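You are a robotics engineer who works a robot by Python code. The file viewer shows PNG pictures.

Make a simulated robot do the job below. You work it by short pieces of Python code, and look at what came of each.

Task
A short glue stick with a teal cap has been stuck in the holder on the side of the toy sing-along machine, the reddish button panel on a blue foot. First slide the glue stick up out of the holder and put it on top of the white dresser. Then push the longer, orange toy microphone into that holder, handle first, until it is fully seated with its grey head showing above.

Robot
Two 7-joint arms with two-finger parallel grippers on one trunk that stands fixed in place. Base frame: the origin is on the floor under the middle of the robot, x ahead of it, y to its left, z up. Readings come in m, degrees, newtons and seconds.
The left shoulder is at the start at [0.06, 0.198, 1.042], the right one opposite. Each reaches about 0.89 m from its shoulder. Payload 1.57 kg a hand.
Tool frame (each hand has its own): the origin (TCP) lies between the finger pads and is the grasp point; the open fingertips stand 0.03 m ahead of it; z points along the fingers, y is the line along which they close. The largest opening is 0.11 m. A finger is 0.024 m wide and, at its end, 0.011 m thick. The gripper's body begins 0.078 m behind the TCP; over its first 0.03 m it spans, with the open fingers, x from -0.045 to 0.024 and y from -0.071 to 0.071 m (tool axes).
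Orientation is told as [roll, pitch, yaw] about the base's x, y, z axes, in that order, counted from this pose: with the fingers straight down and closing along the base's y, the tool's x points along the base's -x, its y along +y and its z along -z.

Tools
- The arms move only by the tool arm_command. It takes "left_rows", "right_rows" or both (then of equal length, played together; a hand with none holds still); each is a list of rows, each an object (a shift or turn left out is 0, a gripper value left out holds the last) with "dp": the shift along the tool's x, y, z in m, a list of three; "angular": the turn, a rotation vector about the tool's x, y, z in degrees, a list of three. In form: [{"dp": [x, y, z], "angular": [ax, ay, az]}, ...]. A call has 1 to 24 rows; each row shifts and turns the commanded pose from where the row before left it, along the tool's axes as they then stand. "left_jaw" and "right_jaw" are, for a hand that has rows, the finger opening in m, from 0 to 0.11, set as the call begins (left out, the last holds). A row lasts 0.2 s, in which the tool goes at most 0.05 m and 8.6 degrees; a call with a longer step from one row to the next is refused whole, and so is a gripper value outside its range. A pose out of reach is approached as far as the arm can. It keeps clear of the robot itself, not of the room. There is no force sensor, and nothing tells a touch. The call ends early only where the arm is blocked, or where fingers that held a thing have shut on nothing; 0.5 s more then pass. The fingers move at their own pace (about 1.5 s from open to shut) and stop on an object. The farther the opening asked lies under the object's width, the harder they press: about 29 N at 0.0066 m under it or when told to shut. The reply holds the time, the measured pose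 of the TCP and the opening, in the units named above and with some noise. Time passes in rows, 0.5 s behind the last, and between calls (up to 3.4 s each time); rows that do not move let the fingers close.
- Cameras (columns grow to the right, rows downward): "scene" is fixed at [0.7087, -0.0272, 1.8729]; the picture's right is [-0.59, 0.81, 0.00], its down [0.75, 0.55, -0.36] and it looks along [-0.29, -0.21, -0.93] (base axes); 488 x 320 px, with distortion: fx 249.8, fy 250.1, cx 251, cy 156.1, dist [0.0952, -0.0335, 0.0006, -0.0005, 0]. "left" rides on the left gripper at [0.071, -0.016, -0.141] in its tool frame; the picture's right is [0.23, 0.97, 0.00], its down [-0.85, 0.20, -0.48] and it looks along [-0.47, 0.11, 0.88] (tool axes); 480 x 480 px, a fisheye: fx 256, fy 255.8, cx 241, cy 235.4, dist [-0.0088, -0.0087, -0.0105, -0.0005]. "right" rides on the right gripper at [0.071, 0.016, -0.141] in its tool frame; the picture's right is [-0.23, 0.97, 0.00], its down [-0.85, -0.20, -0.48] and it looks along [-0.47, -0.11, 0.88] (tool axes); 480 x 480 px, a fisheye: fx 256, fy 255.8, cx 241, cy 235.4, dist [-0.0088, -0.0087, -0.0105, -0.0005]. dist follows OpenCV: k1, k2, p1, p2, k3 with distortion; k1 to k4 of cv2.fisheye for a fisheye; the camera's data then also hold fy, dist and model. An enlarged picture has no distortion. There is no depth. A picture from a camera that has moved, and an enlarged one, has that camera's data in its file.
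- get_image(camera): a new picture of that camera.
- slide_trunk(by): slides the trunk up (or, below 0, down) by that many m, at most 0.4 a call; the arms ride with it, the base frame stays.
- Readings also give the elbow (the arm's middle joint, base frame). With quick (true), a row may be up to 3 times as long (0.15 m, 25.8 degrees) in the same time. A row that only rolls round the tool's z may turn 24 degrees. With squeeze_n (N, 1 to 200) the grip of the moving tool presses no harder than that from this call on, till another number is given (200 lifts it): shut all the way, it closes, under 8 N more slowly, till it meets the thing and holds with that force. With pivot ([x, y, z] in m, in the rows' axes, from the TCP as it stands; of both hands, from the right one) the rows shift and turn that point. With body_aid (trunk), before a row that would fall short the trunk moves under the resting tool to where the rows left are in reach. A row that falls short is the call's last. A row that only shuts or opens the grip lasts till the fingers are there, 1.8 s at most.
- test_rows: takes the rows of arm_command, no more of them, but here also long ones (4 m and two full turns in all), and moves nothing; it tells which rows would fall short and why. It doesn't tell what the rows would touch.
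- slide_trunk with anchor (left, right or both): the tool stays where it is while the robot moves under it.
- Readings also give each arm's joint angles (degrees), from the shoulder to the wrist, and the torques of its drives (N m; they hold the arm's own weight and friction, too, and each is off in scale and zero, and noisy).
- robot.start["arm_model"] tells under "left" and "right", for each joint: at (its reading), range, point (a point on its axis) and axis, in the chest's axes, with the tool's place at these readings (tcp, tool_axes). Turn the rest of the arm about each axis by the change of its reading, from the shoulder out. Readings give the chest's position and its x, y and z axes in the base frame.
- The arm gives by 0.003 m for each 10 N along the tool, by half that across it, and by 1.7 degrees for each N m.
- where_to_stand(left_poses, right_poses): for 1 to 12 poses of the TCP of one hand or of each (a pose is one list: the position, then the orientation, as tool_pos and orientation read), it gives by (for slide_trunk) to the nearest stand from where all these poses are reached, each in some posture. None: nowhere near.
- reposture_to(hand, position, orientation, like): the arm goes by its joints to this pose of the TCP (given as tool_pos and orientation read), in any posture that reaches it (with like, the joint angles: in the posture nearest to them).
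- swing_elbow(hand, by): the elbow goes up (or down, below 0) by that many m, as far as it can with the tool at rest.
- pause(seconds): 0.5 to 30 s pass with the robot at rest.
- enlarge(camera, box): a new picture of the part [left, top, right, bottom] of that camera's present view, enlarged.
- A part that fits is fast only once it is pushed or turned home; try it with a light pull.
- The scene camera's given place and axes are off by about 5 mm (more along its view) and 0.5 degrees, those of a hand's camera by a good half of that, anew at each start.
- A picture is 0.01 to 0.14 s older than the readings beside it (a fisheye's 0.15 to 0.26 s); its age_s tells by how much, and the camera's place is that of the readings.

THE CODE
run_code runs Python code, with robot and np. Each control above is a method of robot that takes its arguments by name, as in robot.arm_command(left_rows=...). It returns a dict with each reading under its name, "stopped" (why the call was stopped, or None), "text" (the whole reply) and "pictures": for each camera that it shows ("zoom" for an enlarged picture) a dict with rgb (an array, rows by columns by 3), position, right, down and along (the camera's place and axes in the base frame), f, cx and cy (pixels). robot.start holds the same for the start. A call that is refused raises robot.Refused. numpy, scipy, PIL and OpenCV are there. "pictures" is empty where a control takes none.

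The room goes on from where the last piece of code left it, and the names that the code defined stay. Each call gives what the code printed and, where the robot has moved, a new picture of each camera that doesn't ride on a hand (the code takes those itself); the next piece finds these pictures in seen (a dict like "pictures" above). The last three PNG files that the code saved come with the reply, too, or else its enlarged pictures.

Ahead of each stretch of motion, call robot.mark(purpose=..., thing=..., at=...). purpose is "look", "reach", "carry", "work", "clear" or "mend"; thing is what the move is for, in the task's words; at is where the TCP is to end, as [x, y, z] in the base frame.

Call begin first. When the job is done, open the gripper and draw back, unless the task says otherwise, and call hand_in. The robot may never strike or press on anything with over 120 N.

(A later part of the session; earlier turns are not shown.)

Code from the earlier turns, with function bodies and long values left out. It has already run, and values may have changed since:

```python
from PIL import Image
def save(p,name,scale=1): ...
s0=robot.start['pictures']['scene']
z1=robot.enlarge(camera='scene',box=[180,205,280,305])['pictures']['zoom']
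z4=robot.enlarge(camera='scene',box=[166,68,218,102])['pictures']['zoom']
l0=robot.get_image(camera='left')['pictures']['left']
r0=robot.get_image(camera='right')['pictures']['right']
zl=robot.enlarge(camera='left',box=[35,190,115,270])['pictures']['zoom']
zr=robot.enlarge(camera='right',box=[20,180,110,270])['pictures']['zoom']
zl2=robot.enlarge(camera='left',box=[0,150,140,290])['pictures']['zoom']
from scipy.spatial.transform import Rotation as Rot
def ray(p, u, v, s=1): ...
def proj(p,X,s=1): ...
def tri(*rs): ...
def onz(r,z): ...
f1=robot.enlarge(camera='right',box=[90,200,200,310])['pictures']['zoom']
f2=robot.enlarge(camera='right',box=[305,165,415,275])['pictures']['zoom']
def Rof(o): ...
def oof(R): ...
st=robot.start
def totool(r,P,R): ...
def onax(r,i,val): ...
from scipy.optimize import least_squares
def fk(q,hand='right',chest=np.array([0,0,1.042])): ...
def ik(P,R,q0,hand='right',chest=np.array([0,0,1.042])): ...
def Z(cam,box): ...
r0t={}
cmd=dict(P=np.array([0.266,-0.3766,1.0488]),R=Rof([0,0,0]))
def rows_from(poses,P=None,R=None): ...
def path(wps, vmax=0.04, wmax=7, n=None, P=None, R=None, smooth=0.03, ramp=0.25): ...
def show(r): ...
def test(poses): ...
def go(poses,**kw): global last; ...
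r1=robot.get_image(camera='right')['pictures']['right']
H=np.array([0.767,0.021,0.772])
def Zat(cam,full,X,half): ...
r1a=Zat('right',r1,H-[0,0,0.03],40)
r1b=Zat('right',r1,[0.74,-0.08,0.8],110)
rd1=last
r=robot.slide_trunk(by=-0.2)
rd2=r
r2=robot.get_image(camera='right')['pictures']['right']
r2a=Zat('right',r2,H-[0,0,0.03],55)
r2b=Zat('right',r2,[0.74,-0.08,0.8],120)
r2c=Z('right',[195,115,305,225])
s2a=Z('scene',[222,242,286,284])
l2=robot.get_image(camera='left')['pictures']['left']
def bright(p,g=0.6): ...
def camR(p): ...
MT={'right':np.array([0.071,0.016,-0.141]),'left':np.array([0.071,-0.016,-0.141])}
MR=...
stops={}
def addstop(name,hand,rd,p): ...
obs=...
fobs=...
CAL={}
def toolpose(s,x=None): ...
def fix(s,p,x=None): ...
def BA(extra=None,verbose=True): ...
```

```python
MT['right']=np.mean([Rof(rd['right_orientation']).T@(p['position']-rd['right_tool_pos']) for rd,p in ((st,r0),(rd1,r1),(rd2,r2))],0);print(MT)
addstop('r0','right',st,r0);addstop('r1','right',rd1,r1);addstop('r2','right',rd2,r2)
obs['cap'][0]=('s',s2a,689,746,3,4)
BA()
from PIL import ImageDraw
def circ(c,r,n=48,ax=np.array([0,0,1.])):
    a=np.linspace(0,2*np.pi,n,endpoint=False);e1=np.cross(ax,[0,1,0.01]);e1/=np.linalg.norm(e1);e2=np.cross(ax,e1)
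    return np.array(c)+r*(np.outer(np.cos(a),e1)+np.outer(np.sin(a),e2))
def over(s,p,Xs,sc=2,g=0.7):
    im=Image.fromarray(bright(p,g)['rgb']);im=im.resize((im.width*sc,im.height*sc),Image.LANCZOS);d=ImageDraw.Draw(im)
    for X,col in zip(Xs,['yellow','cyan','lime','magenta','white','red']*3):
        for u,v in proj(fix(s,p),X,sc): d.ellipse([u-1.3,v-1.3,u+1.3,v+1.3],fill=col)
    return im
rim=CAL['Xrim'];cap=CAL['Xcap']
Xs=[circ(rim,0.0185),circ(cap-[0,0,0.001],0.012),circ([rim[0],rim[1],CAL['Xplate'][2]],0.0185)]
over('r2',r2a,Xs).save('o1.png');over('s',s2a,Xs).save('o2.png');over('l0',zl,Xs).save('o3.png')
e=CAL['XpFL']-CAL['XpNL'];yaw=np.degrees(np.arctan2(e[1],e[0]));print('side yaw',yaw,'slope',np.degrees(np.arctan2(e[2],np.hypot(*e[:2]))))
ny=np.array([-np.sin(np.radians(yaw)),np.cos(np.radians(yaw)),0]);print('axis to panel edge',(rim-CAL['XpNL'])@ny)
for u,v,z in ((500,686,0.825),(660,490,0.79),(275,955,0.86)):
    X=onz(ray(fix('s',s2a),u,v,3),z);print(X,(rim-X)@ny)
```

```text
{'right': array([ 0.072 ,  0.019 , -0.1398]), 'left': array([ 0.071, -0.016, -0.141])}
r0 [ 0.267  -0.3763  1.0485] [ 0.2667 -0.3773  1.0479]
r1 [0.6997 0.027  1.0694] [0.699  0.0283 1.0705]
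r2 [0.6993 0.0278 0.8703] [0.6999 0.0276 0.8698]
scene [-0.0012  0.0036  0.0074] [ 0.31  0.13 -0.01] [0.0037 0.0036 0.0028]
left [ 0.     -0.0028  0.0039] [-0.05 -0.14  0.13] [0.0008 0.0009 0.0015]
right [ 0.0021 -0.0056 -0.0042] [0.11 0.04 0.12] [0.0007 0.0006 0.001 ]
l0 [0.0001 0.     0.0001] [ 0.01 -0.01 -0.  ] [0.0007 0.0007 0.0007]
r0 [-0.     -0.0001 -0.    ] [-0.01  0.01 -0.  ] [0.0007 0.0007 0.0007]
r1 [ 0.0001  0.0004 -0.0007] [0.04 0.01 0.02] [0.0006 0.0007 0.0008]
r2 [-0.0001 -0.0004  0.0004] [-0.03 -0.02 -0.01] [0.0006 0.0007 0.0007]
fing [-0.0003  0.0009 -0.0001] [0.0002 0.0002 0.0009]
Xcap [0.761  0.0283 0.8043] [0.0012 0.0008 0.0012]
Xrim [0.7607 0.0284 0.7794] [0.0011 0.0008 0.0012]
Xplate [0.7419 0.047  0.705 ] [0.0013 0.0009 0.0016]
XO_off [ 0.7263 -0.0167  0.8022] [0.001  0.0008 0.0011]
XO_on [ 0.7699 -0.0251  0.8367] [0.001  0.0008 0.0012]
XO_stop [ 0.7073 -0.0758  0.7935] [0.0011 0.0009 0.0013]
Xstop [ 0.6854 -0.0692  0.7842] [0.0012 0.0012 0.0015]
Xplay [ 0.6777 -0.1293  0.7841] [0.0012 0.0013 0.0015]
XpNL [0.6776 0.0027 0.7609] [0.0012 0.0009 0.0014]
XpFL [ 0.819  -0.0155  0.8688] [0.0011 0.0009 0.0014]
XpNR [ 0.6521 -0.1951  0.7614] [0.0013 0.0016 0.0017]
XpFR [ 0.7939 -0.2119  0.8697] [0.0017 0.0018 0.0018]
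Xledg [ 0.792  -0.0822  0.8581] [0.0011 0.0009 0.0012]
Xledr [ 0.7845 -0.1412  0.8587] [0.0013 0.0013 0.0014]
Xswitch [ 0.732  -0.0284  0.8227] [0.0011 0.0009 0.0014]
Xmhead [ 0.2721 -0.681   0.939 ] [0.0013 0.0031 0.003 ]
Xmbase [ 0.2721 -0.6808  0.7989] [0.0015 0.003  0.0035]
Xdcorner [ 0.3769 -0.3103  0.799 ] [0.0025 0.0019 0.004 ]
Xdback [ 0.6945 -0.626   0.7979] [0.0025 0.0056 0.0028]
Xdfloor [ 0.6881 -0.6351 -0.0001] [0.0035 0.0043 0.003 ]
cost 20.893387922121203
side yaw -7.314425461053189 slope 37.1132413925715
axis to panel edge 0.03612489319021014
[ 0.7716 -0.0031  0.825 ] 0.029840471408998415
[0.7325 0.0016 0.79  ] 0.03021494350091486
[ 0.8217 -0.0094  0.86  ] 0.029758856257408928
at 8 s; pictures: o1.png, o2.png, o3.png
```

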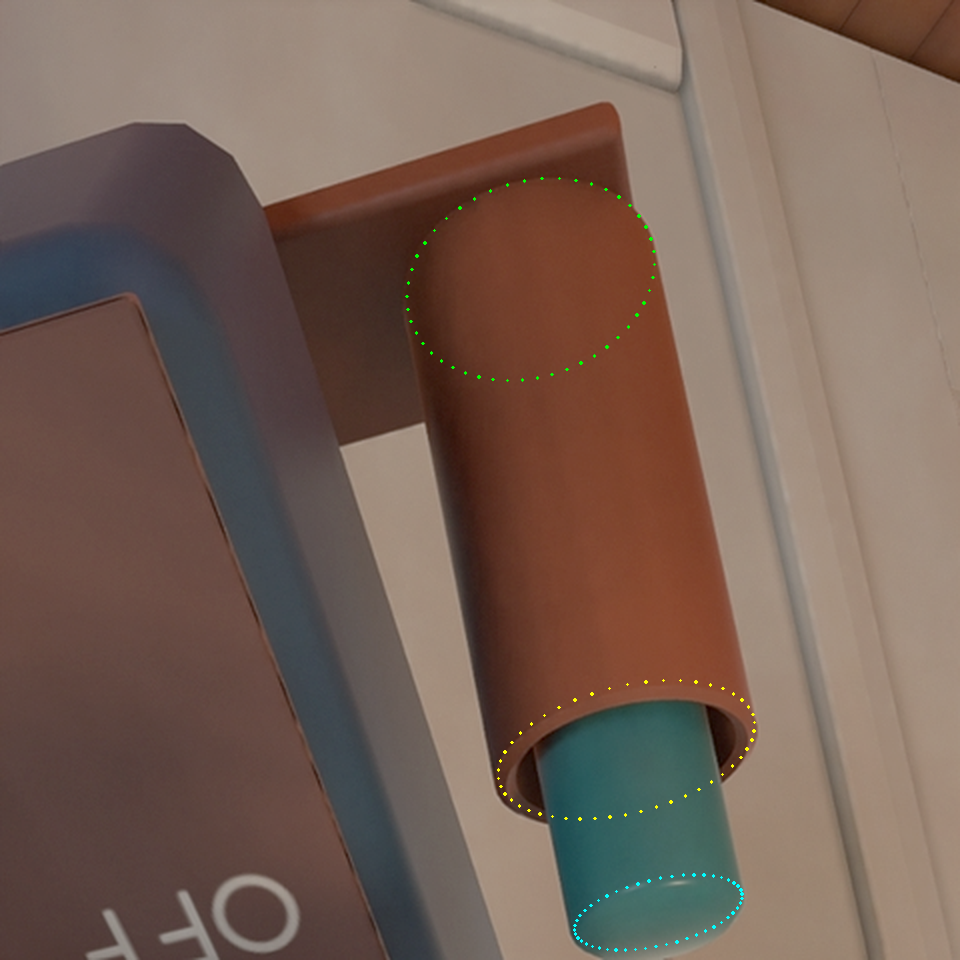

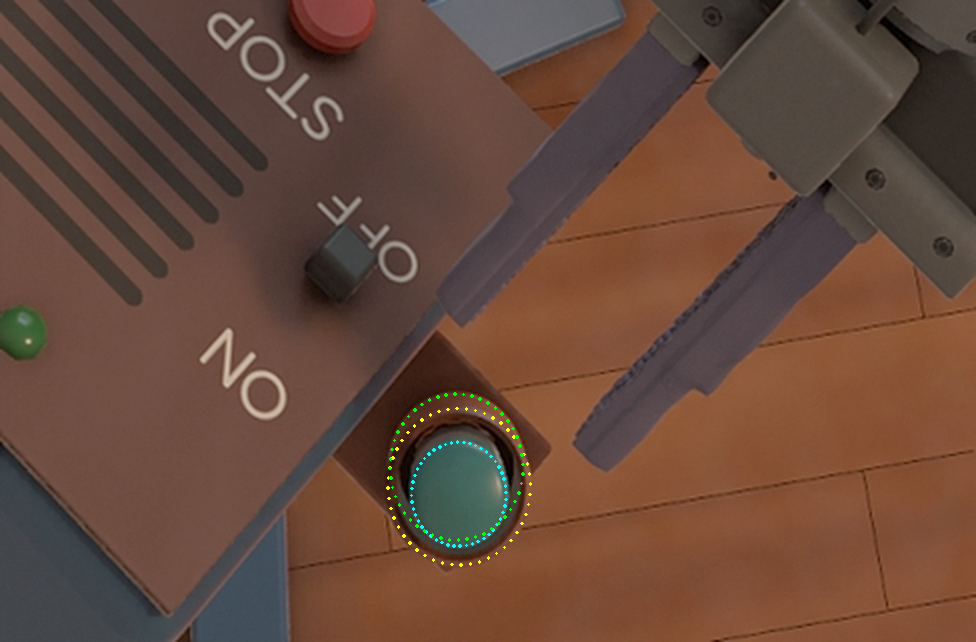

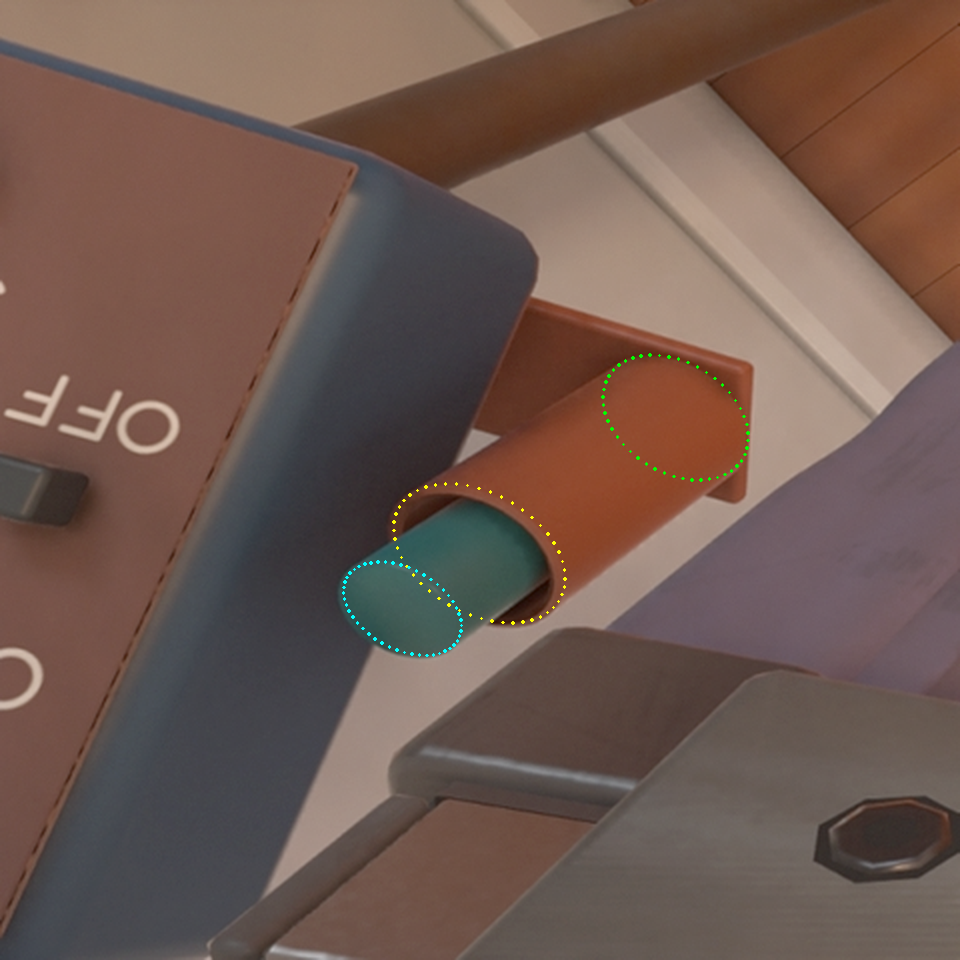

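```python
AX=np.array([0.7608,0.0284,0.780])
P,R=toolpose('r2');cmd['P']=P.copy()
def hd(yaw): return np.array([np.cos(np.radians(yaw)),np.sin(np.radians(yaw)),0])
YAW=-11
G=AX-0.0127*hd(YAW)+[0,0.0003,0.030]
pp=path([(G-0.03*hd(YAW)+[0,0,0.032],[0,-55,YAW]),(G,None)],vmax=0.014,smooth=0.01)
robot.mark(purpose='reach',thing='glue stick',at=G.tolist())
rd3=go(pp,right_jaw=0.031)
r3=robot.get_image(camera='right')['pictures']['right']
addstop('r3','right',rd3,r3)
r3a=Z('right',[185,140,305,260]);s3a=Z('scene',[222,248,286,290])
Xs=[circ(AX,0.0185),circ(AX+[0,0,0.024],0.012)]
over('r3',r3a,Xs).save('o1.png');over('s',s3a,Xs).save('o2.png')
```

```text
t 9.6 stopped None
 pos [0.7475, 0.0321, 0.8085] ori [-0.1, -54.9, -10.9] open 0.0309
 cmd [0.7483 0.0311 0.81  ] [  0. -55. -11.]
 q [-9.0, 59.0, 38.4, 69.5, -105.8, 63.4, 84.6] tau [-6.86, -16.62, 5.83, -4.49, -1.21, -0.14, -0.01] chest [0.0018, -0.0003, 0.8411]
r3 [0.7475 0.0321 0.8085] [0.7474 0.0313 0.8103]
at 10 s; pictures: scene, o1.png, o2.png
```

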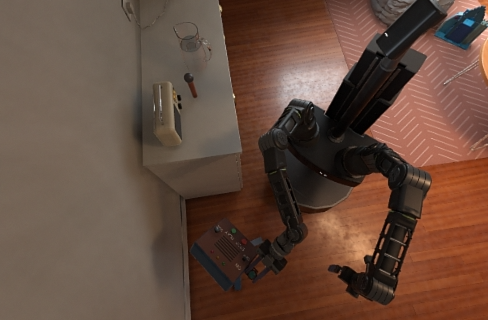

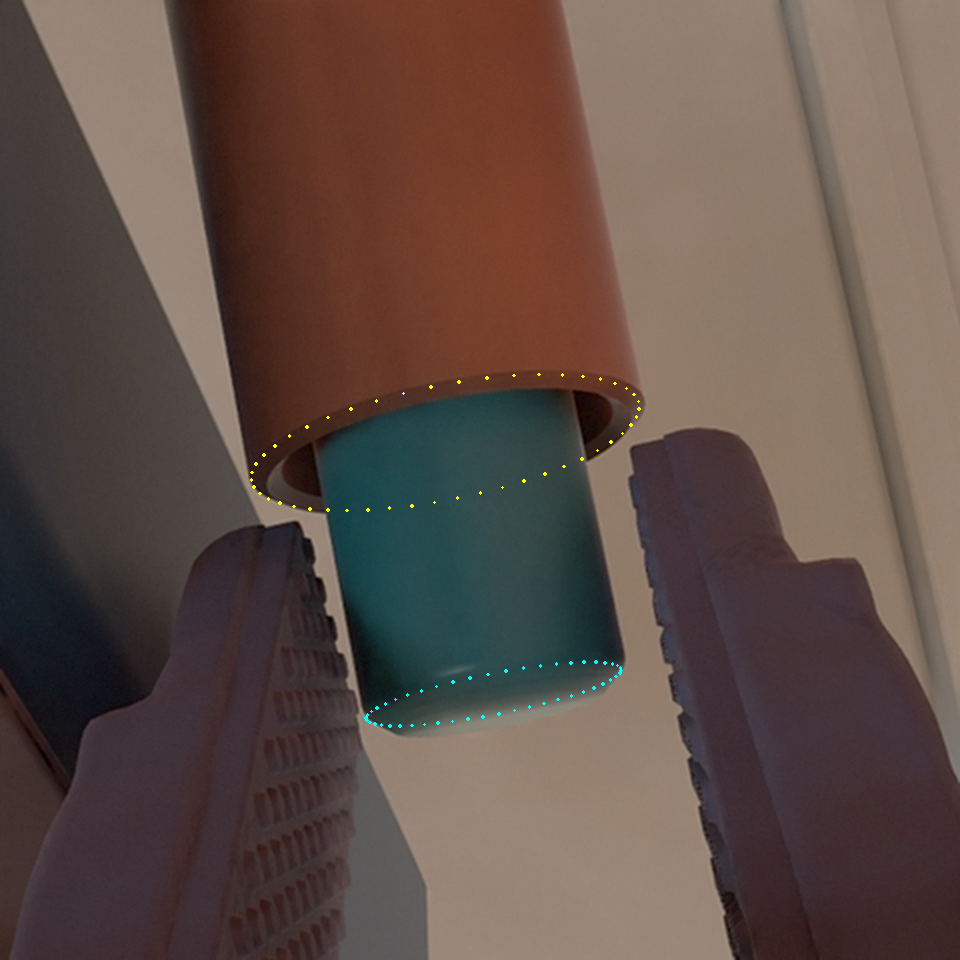

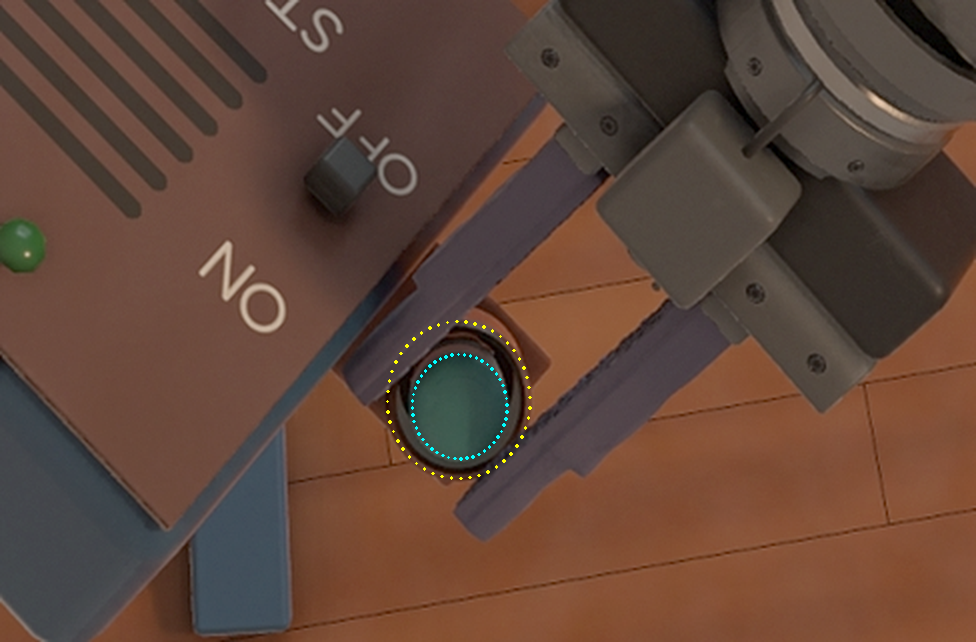

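```python
P1=cmd['P']+[0,-0.0007,0]
r=go([(P1,cmd['R'])]*5,right_jaw=0.0)
r4a=Z('right',[185,140,305,260]);rd4=r;addstop('r4','right',rd4,r4a)
G=cmd['P'].copy()
robot.mark(purpose='work',thing='glue stick',at=(G+[0,0,0.10]).tolist())
rd5=go(path([(G+[0,0,0.025],None)],vmax=0.007))
r5a=Z('right',[175,110,315,250]);addstop('r5','right',rd5,r5a);s5a=Z('scene',[222,248,286,290])
over('r4',r4a,Xs).save('o0.png');over('r5',r5a,Xs).save('o1.png');over('s',s5a,Xs).save('o2.png')
```

```text
t 11.1 stopped None
 pos [0.7493, 0.0299, 0.8097] ori [-0.2, -54.7, -11.0] open 0.023
 cmd [0.7483 0.0304 0.81  ] [  0. -55. -11.]
 q [-8.9, 59.0, 38.4, 69.3, -105.7, 63.4, 84.3] tau [-6.89, -16.64, 5.84, -4.64, -1.11, -0.05, -0.08] chest [0.0018, -0.0003, 0.8411]
r4 [0.7493 0.0299 0.8097] [0.7473 0.0315 0.8111]
t 12.4 stopped None
 pos [0.7478, 0.0314, 0.8328] ori [-0.2, -54.7, -11.0] open 0.023
 cmd [0.7483 0.0304 0.835 ] [  0. -55. -11.]
 q [-9.8, 57.7, 39.1, 67.4, -103.4, 64.3, 81.3] tau [-7.18, -17.3, 5.74, -4.62, -1.29, -0.1, -0.01] chest [0.0018, -0.0003, 0.8411]
r5 [0.7478 0.0314 0.8328] [0.7474 0.0306 0.8359]
at 12 s; pictures: scene, o0.png, o1.png, o2.png
```

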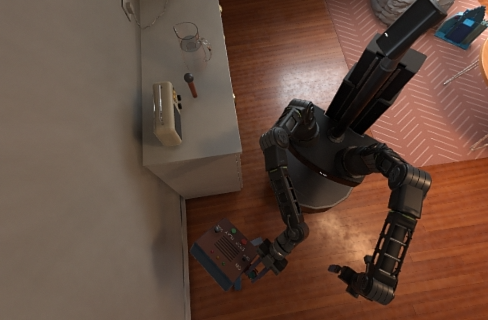

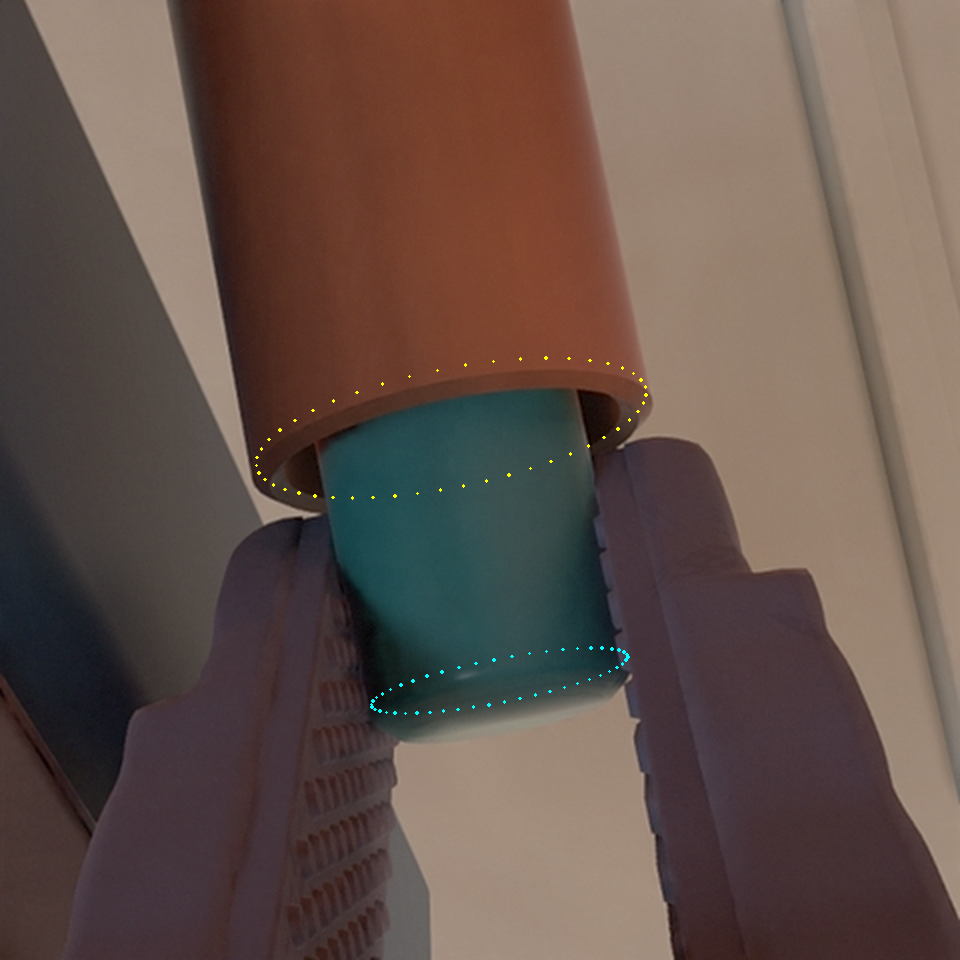

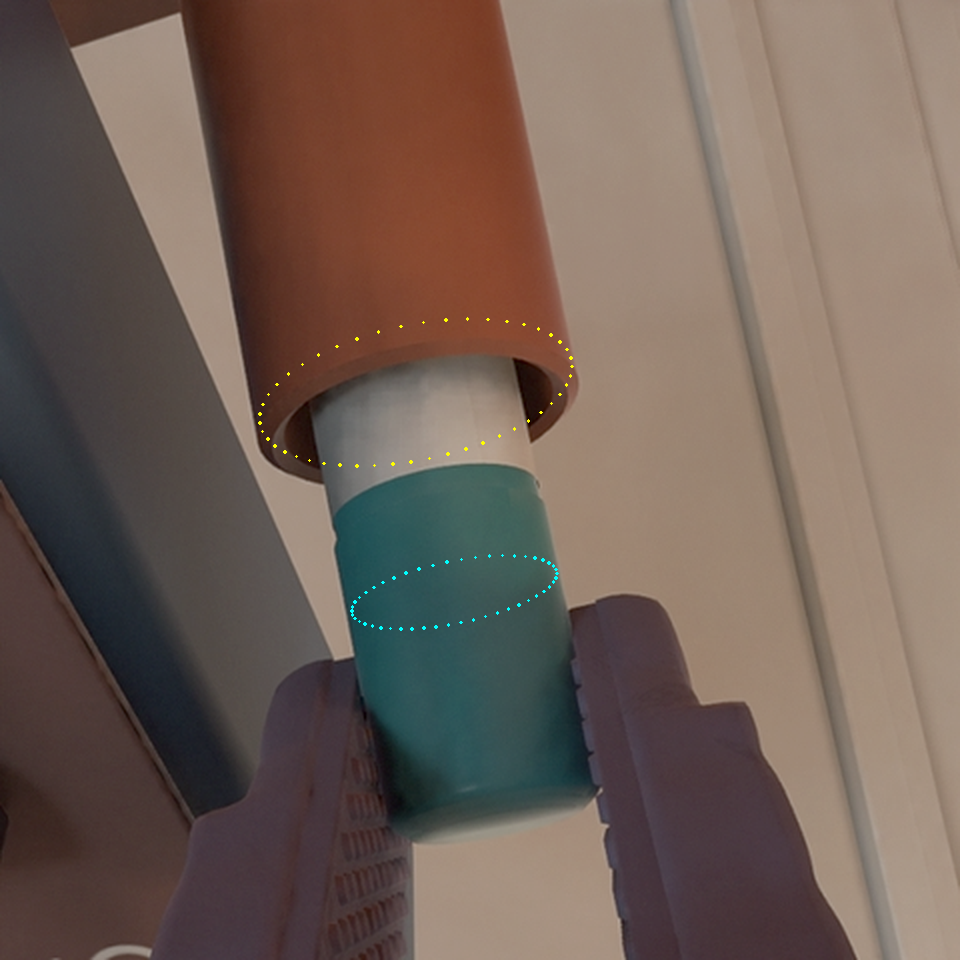

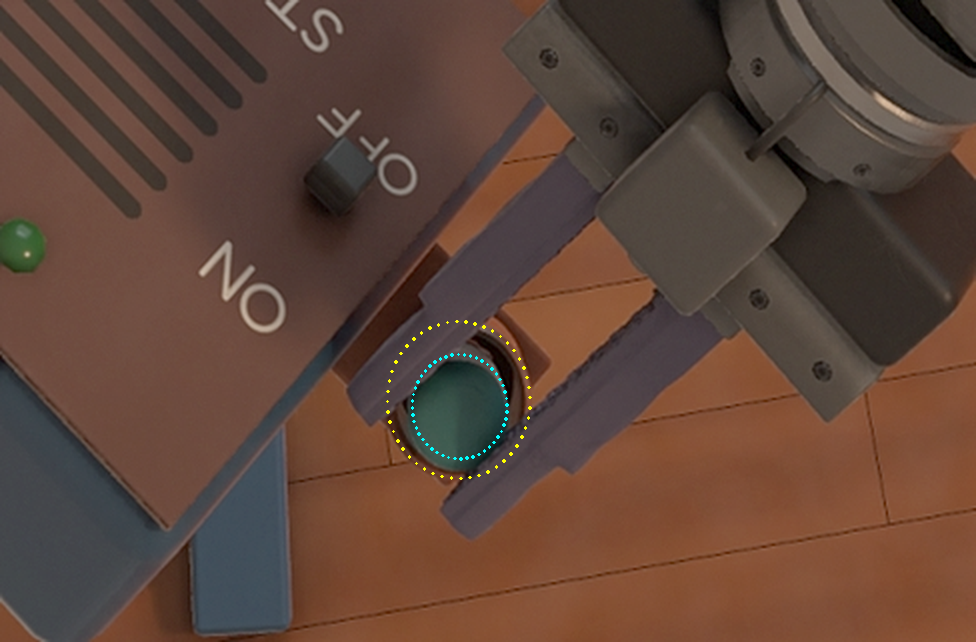

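```python
pp=path([(G+[0,0,0.105],None)],vmax=0.016)
test(pp)
rd6=go(pp)
r6=robot.get_image(camera='right')['pictures']['right'];addstop('r6','right',rd6,r6)
r6a=Z('right',[150,60,330,240]);r6b=Zat('right',r6,AX+[0,0,0.015],42)
over('r6',r6a,Xs[:1]).save('o1.png');over('r6',r6b,Xs[:1]).save('o2.png')
l6=robot.get_image(camera='left')['pictures']['left'];save(l6,'l.png')
```

```text
7 every row is in reach
t 14.1 stopped None
 pos [0.7487, 0.031, 0.9151] ori [-0.3, -54.6, -10.9] open 0.023
 cmd [0.7483 0.0304 0.915 ] [  0. -55. -11.]
 q [-13.2, 56.1, 43.1, 57.1, -98.6, 69.1, 69.5] tau [-6.81, -16.56, 5.13, -4.34, -1.29, -0.33, 0.01] chest [0.0018, -0.0002, 0.8412]
r6 [0.7487 0.031  0.9151] [0.7486 0.0323 0.9153]
at 14 s; pictures: scene, o1.png, o2.png, l.png
```

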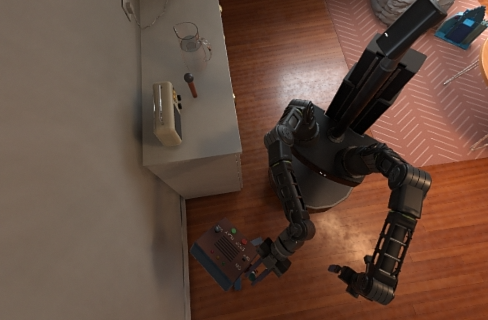

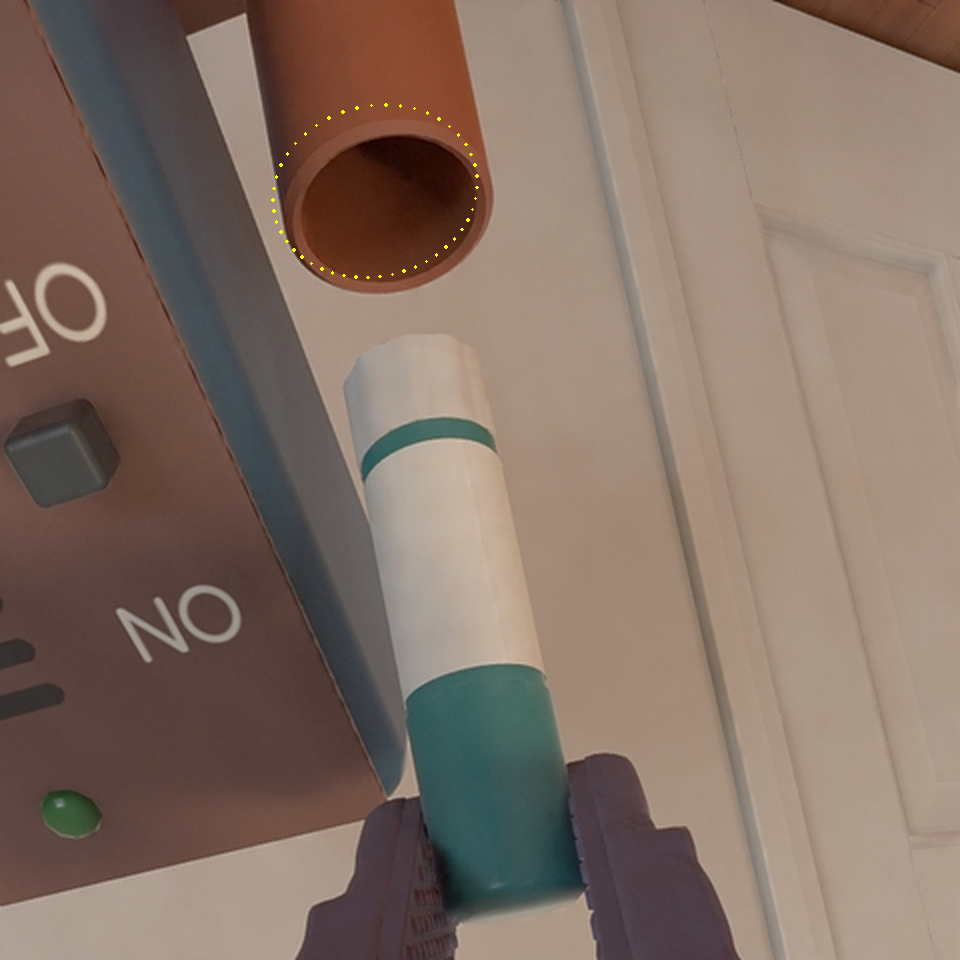

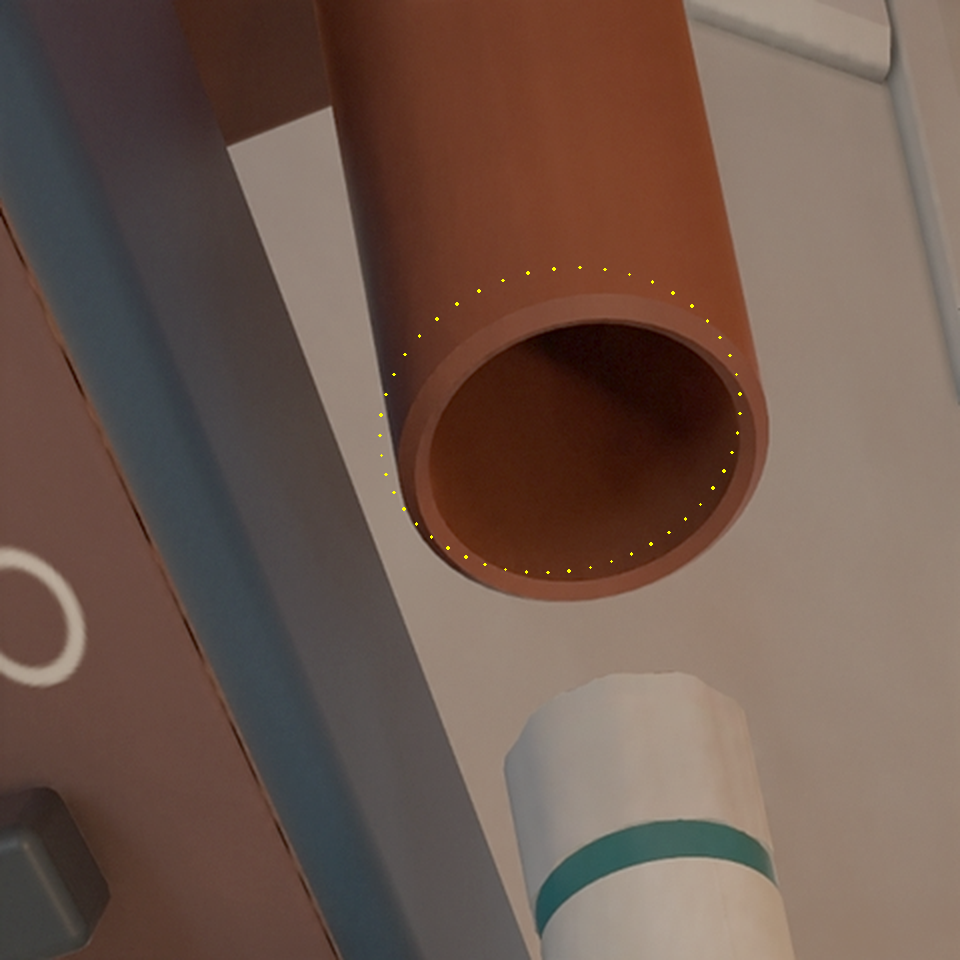

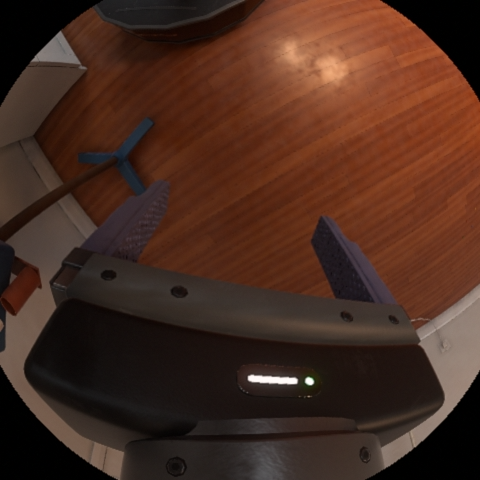

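```python
r6n=robot.get_image(camera='right')['pictures']['right']
print(r6['position'],r6n['position'],r6n['age_s'])
r6bn=Zat('right',r6,AX+[0,0,0.015],42)
r6an=Z('right',[150,60,330,240])
print(np.abs(r6bn['rgb'].astype(float)-r6b['rgb']).mean())
over('r6',r6bn,Xs[:1]).save('o2.png')
l6a=Z('left',[0,255,80,335]);save(bright(l6a),'l.png',2)
s6a=Z('scene',[222,250,286,292]);save(bright(s6a),'sa.png',3)
```

```text
[0.5996 0.0813 0.9375] [0.5996 0.0813 0.9375] 0.202
5.356655092592592
at 14 s; pictures: o2.png, l.png, sa.png
```

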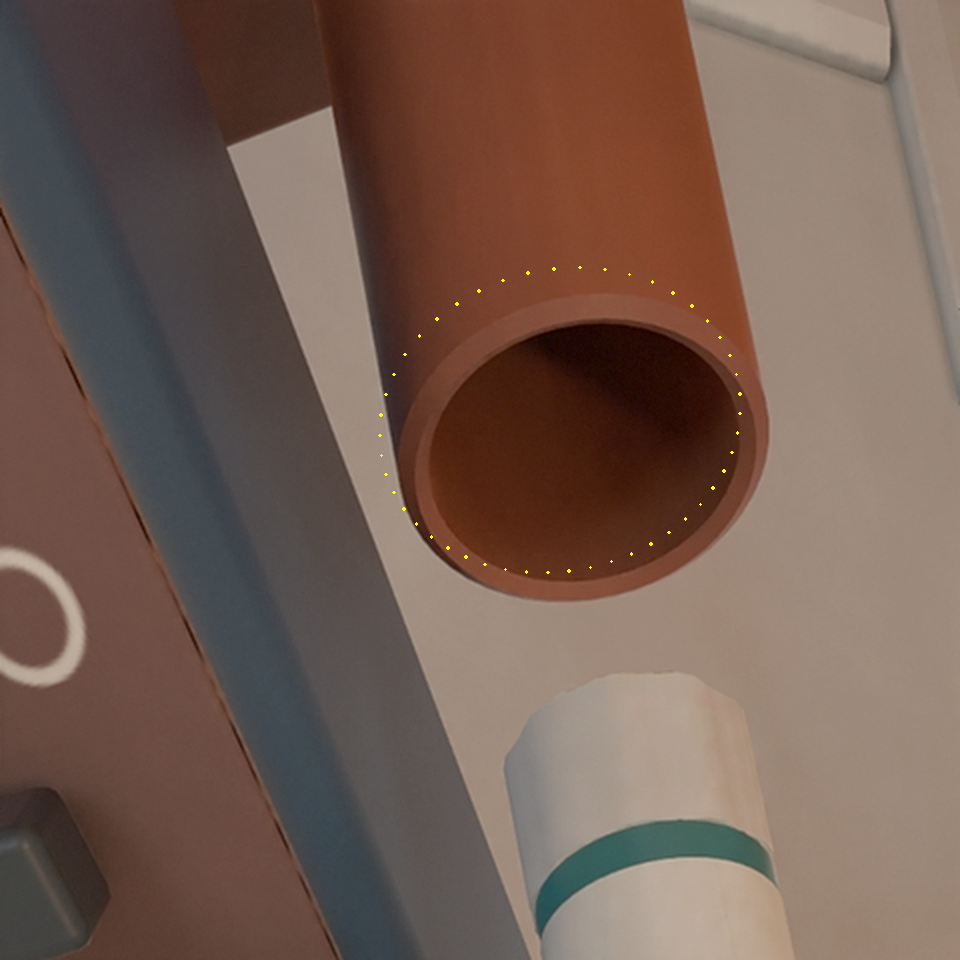

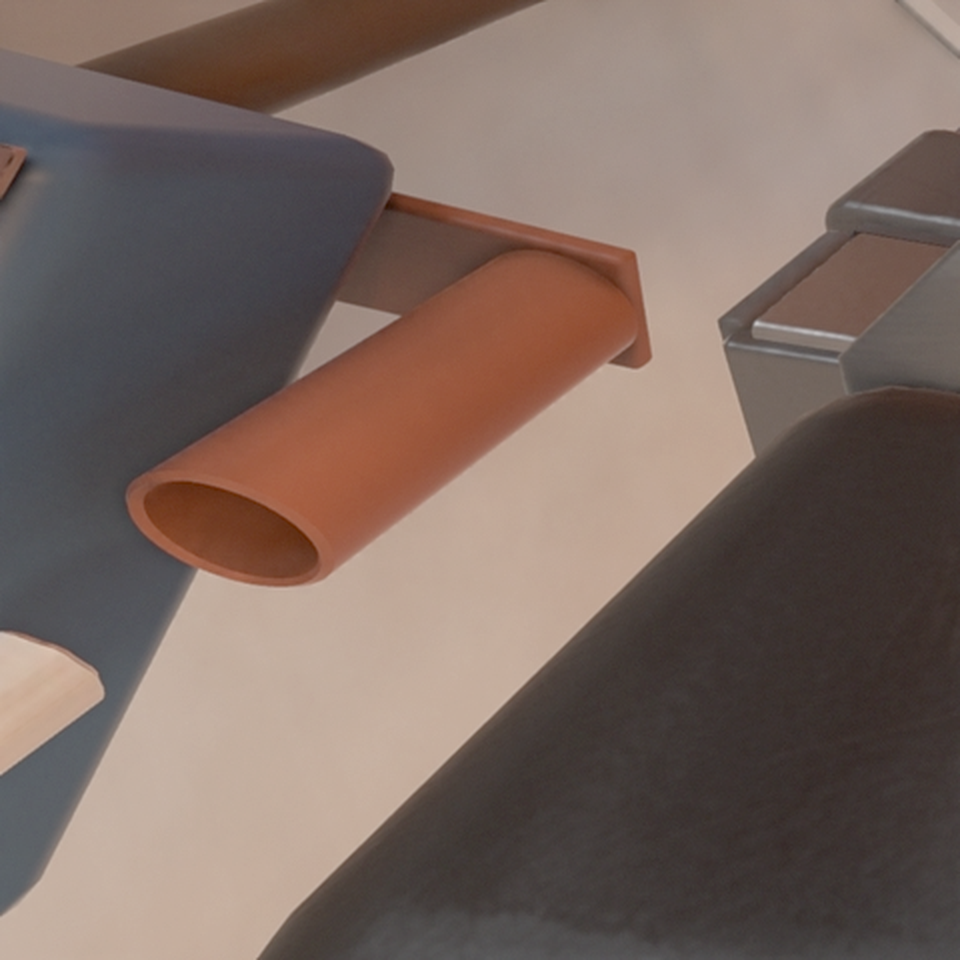

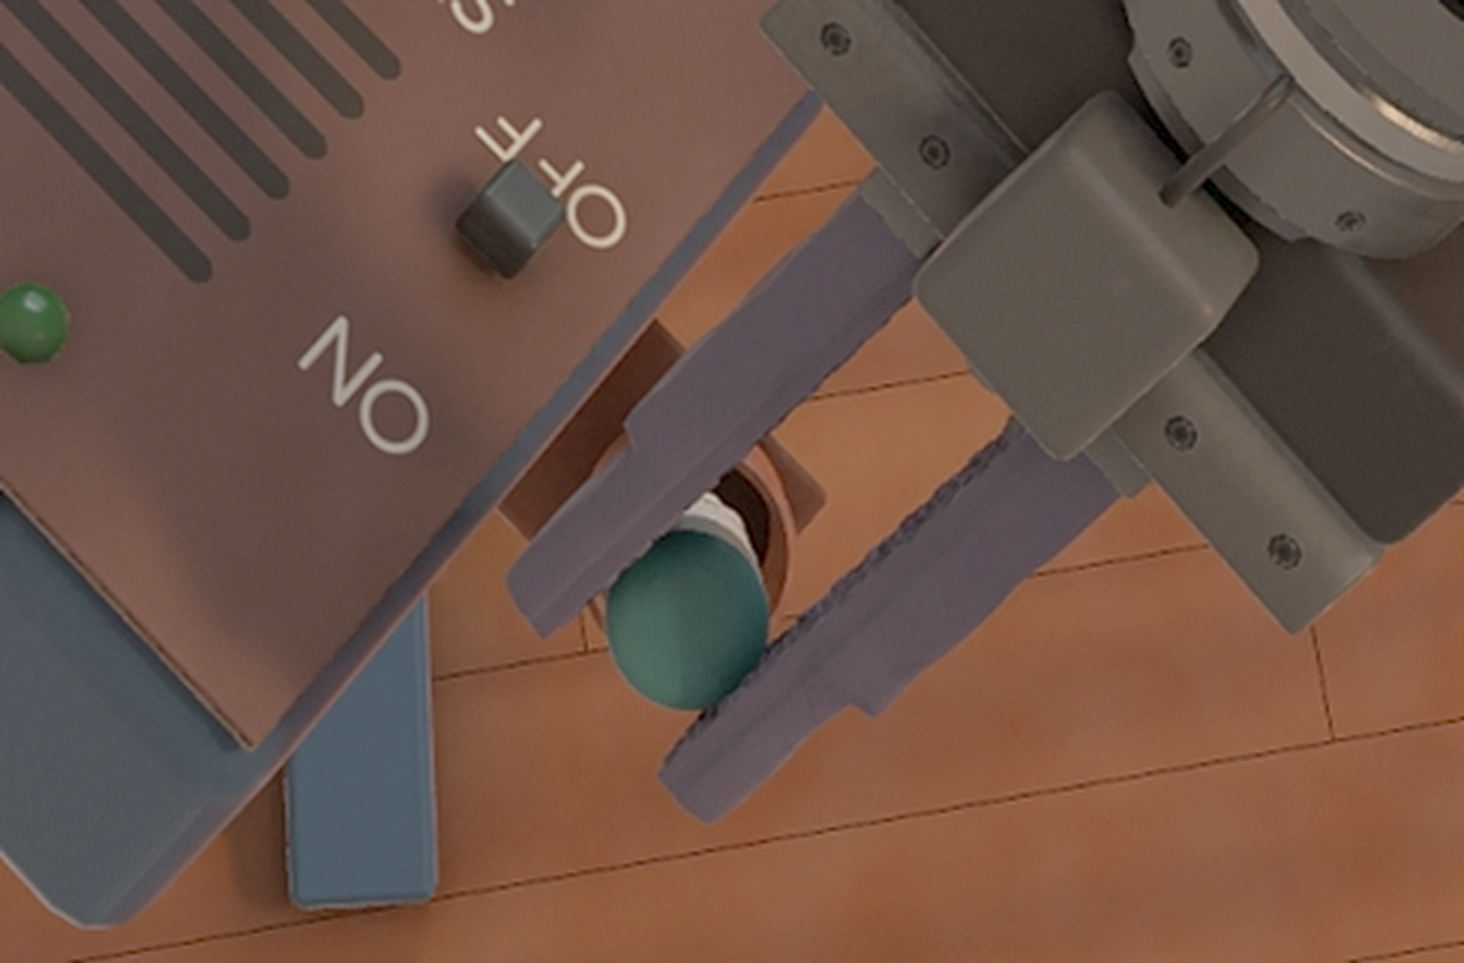

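```python
addstop('l6','left',rd6,l6a)
SIG={'r1':(0.002,0.25),'r2':(0.0015,0.1),'r3':(0.001,0.1),'r5':(0.002,0.2),'r6':(0.003,0.3)}
obs['rim']+=[('r4',r4a,452,441,2,4),('r3',r3a,446,442,2,4),('r6',r6b,585,449,2,3),('l6',l6a,229,529,2,3)]
obs['rim'][3]=('r2',r2c,439,288,2,4)
obs['cap']+=[('r3',r3a,496,703,2,5)]
obs['O_off']+=[('r6',r6a,70,302,2,2)];obs['O_on']+=[('r6',r6a,211,614,2,2)];obs['pFL']+=[('r6',r6a,392,813,2,6)];obs['ledg']+=[('r6',r6a,71,814,2,3)]
obs['plate']+=[('l6',l6a,627,260,2,5)];obs['pNL']+=[('l6',l6a,24,149,2,3)]
def BA(extra=None,verbose=True):
    used=[s for s in stops if any(o[0]==s for os in obs.values() for o in os) or any(s in (o[0],o[6]) for o in fobs)]
    keys=[('scene',6),('left',6),('right',6)]+[(s,6) for s in used]+[('fing',3)]+[('X'+n,3) for n in obs]
    def un(v):
        x={};i=0
        for k,n in keys: x[k]=v[i:i+n];i+=n
        return x
    v0=np.concatenate([CAL[k] if k in CAL else (tri(*[ray(o[1],*o[2:5]) for o in obs[k[1:]]])[0] if k[0]=='X' else np.zeros(n)) for k,n in keys])
    def f(v,rep=False):
        x=un(v);res=[x['scene']/np.r_[.005,.005,.008,[np.radians(.5)]*3]]
        cache={}
        def fx(s,p):
            if s not in cache: q=fix(s,p,x);cache[s]={k:q[k] for k in ('position','right','down','along')}
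            return {**p,**cache[s]}
        for h in ('left','right'): res.append(x[h]/np.r_[[.004]*3,[np.radians(.35)]*3])
        for s in used:
            a,b=SIG.get(s,(.0007,.08));res.append(x[s]/np.r_[[a]*3,[np.radians(b)]*3])
        res.append(x['fing']/[.0005,.001,.001])
        for n,os in obs.items():
            for s,p,u,vv,sc,sg in os:
                e=(proj(fx(s,p),x['X'+n],sc)[0]-[u,vv])/sg;res.append(e)
                if rep and np.abs(e).max()>1.8: print('  res',n,s,e.round(1))
        for s,p,u,vv,sc,sg,hs,sx,sy in fobs:
            P,R=toolpose(hs,x);g=x['fing']
            X=P+R@np.array([sx*(0.012+g[0]),sy*(stops[hs]['open']/2+g[1]),0.03+g[2]])
            e=(proj(fx(s,p),X,sc)[0]-[u,vv])/sg;res.append(e)
            if rep and np.abs(e).max()>1.8: print('  fres',s,hs,sx,sy,e.round(1))
        res.append((x['Xmhead']-x['Xmbase'])[:2]/0.001)
        res.append(np.array([x['Xmbase'][2]-x['Xdcorner'][2],x['Xmbase'][2]-x['Xdback'][2],x['Xdfloor'][2]])/0.003)
        if extra: res.append(extra(x))
        return np.concatenate(res)
    s=least_squares(f,v0,loss='soft_l1',x_scale=0.001,max_nfev=25)
    CAL.update(un(s.x));f(s.x,True)
    sd=un(np.sqrt(np.diag(np.linalg.inv(s.jac.T@s.jac))))
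    for k,n in keys:
        if n==6: print(k,CAL[k][:3],np.degrees(CAL[k][3:]).round(2),sd[k][:3])
        elif verbose is True or k[1:] in verbose: print(k,CAL[k],sd[k])
    print('cost',s.cost)
BA(verbose=['rim','cap','plate','mhead','mbase','dcorner','dback'])
def line_d(r,c,a):
    o,d=r;n=np.cross(d,a);n/=np.linalg.norm(n);return abs((c-o)@n)
def rim_d(r,c,a):
    o,d=r;X=o+d*((c-o)@a)/(d@a);return np.linalg.norm(X-c)
pf=fix('r6',r6a);P,R=toolpose('r6')
sil=[(352,420),(362,470),(384,590),(406,710),(421,797),(489,405),(497,440),(521,560),(547,680),(566,765)]
arc=[(360,357),(405,337),(440,335),(472,347)]
def f(v):
    c=v[:3];a=np.r_[v[3:5],1];a/=np.linalg.norm(a);rr=v[5]
    res=[(line_d(ray(pf,u,w,2),c,a)-rr)/0.0002 for u,w in sil]+[(rim_d(ray(pf,u,w,2),c,a)-rr)/0.0005 for u,w in arc]
    res+=[(rim_d(ray(fix('l6',l6a),u,w,2),c,a)-rr)/0.002 for u,w in [(0,631),(30,635),(70,652),(95,672),(104,693)]]
    res+=[(line_d(ray(fix('l6',l6a),u,w,2),c,a)-rr)/0.001 for u,w in [(0,774),(90,708)]]
    g=c+a*((P[2]-0.015-c[2])/a[2])-P
    res+=[(g@hd(YAW)-0.013)/0.001,(g@R[:,1])/0.0005,(rr-0.012)/0.0003]
    return res
s=least_squares(f,[0.76,0.028,0.81,0,0,0.012],x_scale=0.001);print(s.x,np.degrees(s.x[3:5]),np.round(s.fun,1))
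print('bottom rel TCP',s.x[:3]-P,oof(R))
```

```text
l6 [0.5601 0.3261 0.8027] [0.5593 0.324  0.8003]
scene [-0.0012  0.0053  0.0061] [0.25 0.19 0.05] [0.0037 0.0039 0.0029]
left [-0.0006 -0.0027  0.004 ] [-0.   -0.01  0.08] [0.0008 0.0009 0.0014]
right [ 0.0018 -0.0055 -0.0041] [0.16 0.1  0.07] [0.0008 0.0006 0.0011]
l0 [-0.0001 -0.0003  0.0004] [-0.01 -0.02 -0.04] [0.0006 0.0007 0.0007]
r0 [ 0.     -0.     -0.0001] [-0.  0. -0.] [0.0007 0.0007 0.0007]
r1 [ 0.0002  0.001  -0.0011] [0.02 0.06 0.03] [0.0012 0.001  0.0011]
r2 [-0.0011  0.      0.0013] [-0.03 -0.    0.02] [0.0011 0.0006 0.0008]
r3 [ 0.0002 -0.0002  0.0005] [-0. -0. -0.] [0.001  0.0006 0.0007]
r4 [-0.0001  0.0001 -0.0003] [0. 0. 0.] [0.0007 0.0006 0.0006]
r6 [-0.0008 -0.0017 -0.0029] [ 0.04 -0.02 -0.13] [0.0014 0.0009 0.0011]
l6 [ 0.0004  0.0002 -0.0002] [0.01 0.02 0.04] [0.0007 0.0007 0.0007]
Xcap [0.7596 0.0288 0.8054] [0.0014 0.0007 0.001 ]
Xrim [0.7591 0.0289 0.7808] [0.0014 0.0007 0.001 ]
Xplate [0.7407 0.0473 0.7057] [0.0015 0.0008 0.0014]
Xmhead [ 0.2723 -0.6801  0.9398] [0.0014 0.0031 0.0029]
Xmbase [ 0.2723 -0.6799  0.8001] [0.0016 0.003  0.0034]
Xdcorner [ 0.3762 -0.3104  0.8   ] [0.0025 0.0019 0.0039]
Xdback [ 0.6937 -0.624   0.7994] [0.0025 0.0056 0.0027]
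cost 24.15617350488303
[ 0.7634  0.0262  0.8116 -0.037   0.0158  0.0122] [-2.1211  0.903 ] [ 0.1 -0.5 -0.3 -0.1  0.9 -0.1  0.4 -0.6  0.   0.9  0.6 -1.  -0.6  0.6  0.5  0.8  0.5  0.1 -0.3 -0.8 -1.  -0.5  0.2  0.7]
bottom rel TCP [ 0.0155 -0.0037 -0.1007] [ -0.1645 -54.628  -11.1826]
at 14 s; pictures: none, as the robot has not moved
```

```python
ps=fix('s',s6a)
top=onz(ray(ps,686,627,3),0.909);print('top',top)
def f(v):
    return [rim_d(ray(ps,u,w,3),np.r_[v,0.814],np.array([0,0,1.]))-0.012 for u,w in [(708,492),(722,501),(736,515),(747,535)]]
b=least_squares(f,[0.76,0.028],x_scale=0.001);print('bottom',b.x,b.fun)
over('s',s6a,[circ(top,0.012),circ(np.r_[top[:2],0.814],0.012),circ(np.r_[b.x,0.814],0.012)],sc=3).crop((450,350,950,850)).resize((1000,1000)).save('o1.png')
SP=np.array([0.385,-0.465,0.800])
s6=robot.get_image(camera='scene')['pictures']['scene']
sd=Z('scene',[120,60,280,170])
over('s',sd,[circ(SP,0.012),circ(SP+[0,0,0.095],0.012),circ(CAL['Xmbase'],0.012),circ(CAL['Xmhead'],0.022)],sc=3).save('o2.png')
for n,(u,v) in dict(front_corner=(724,456),front_far=(657,5),back_corner=(432,497),jug=(572,130),radio_c1=(545,428),radio_c2=(497,437)).items():
    print(n,onz(ray(fix('s',s0),u,v,3),0.80))
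print('jug near edge',onz(ray(fix('s',z4),565,730-642,2),0.80))
print('knob',tri(ray(fix('s',z4),270,1200-642,2),ray(fix('r0',zr),745,685,2)))
```

```text
top [0.7617 0.0285 0.909 ]
bottom [0.76   0.0272] [ 0. -0.  0.  0.]
front_corner [ 0.3775 -0.3126  0.8   ]
front_far [-0.3029 -0.9841  0.8   ]
back_corner [ 0.6876 -0.6239  0.8   ]
jug [ 0.0294 -0.9179  0.8   ]
radio_c1 [ 0.5048 -0.566   0.8   ]
radio_c2 [ 0.5596 -0.6147  0.8   ]
jug near edge [ 0.1593 -0.7687  0.8   ]
knob (array([ 0.343 , -0.6948,  0.8565]), [0.0001, 0.0001])
at 14 s; pictures: o1.png, o2.png
```

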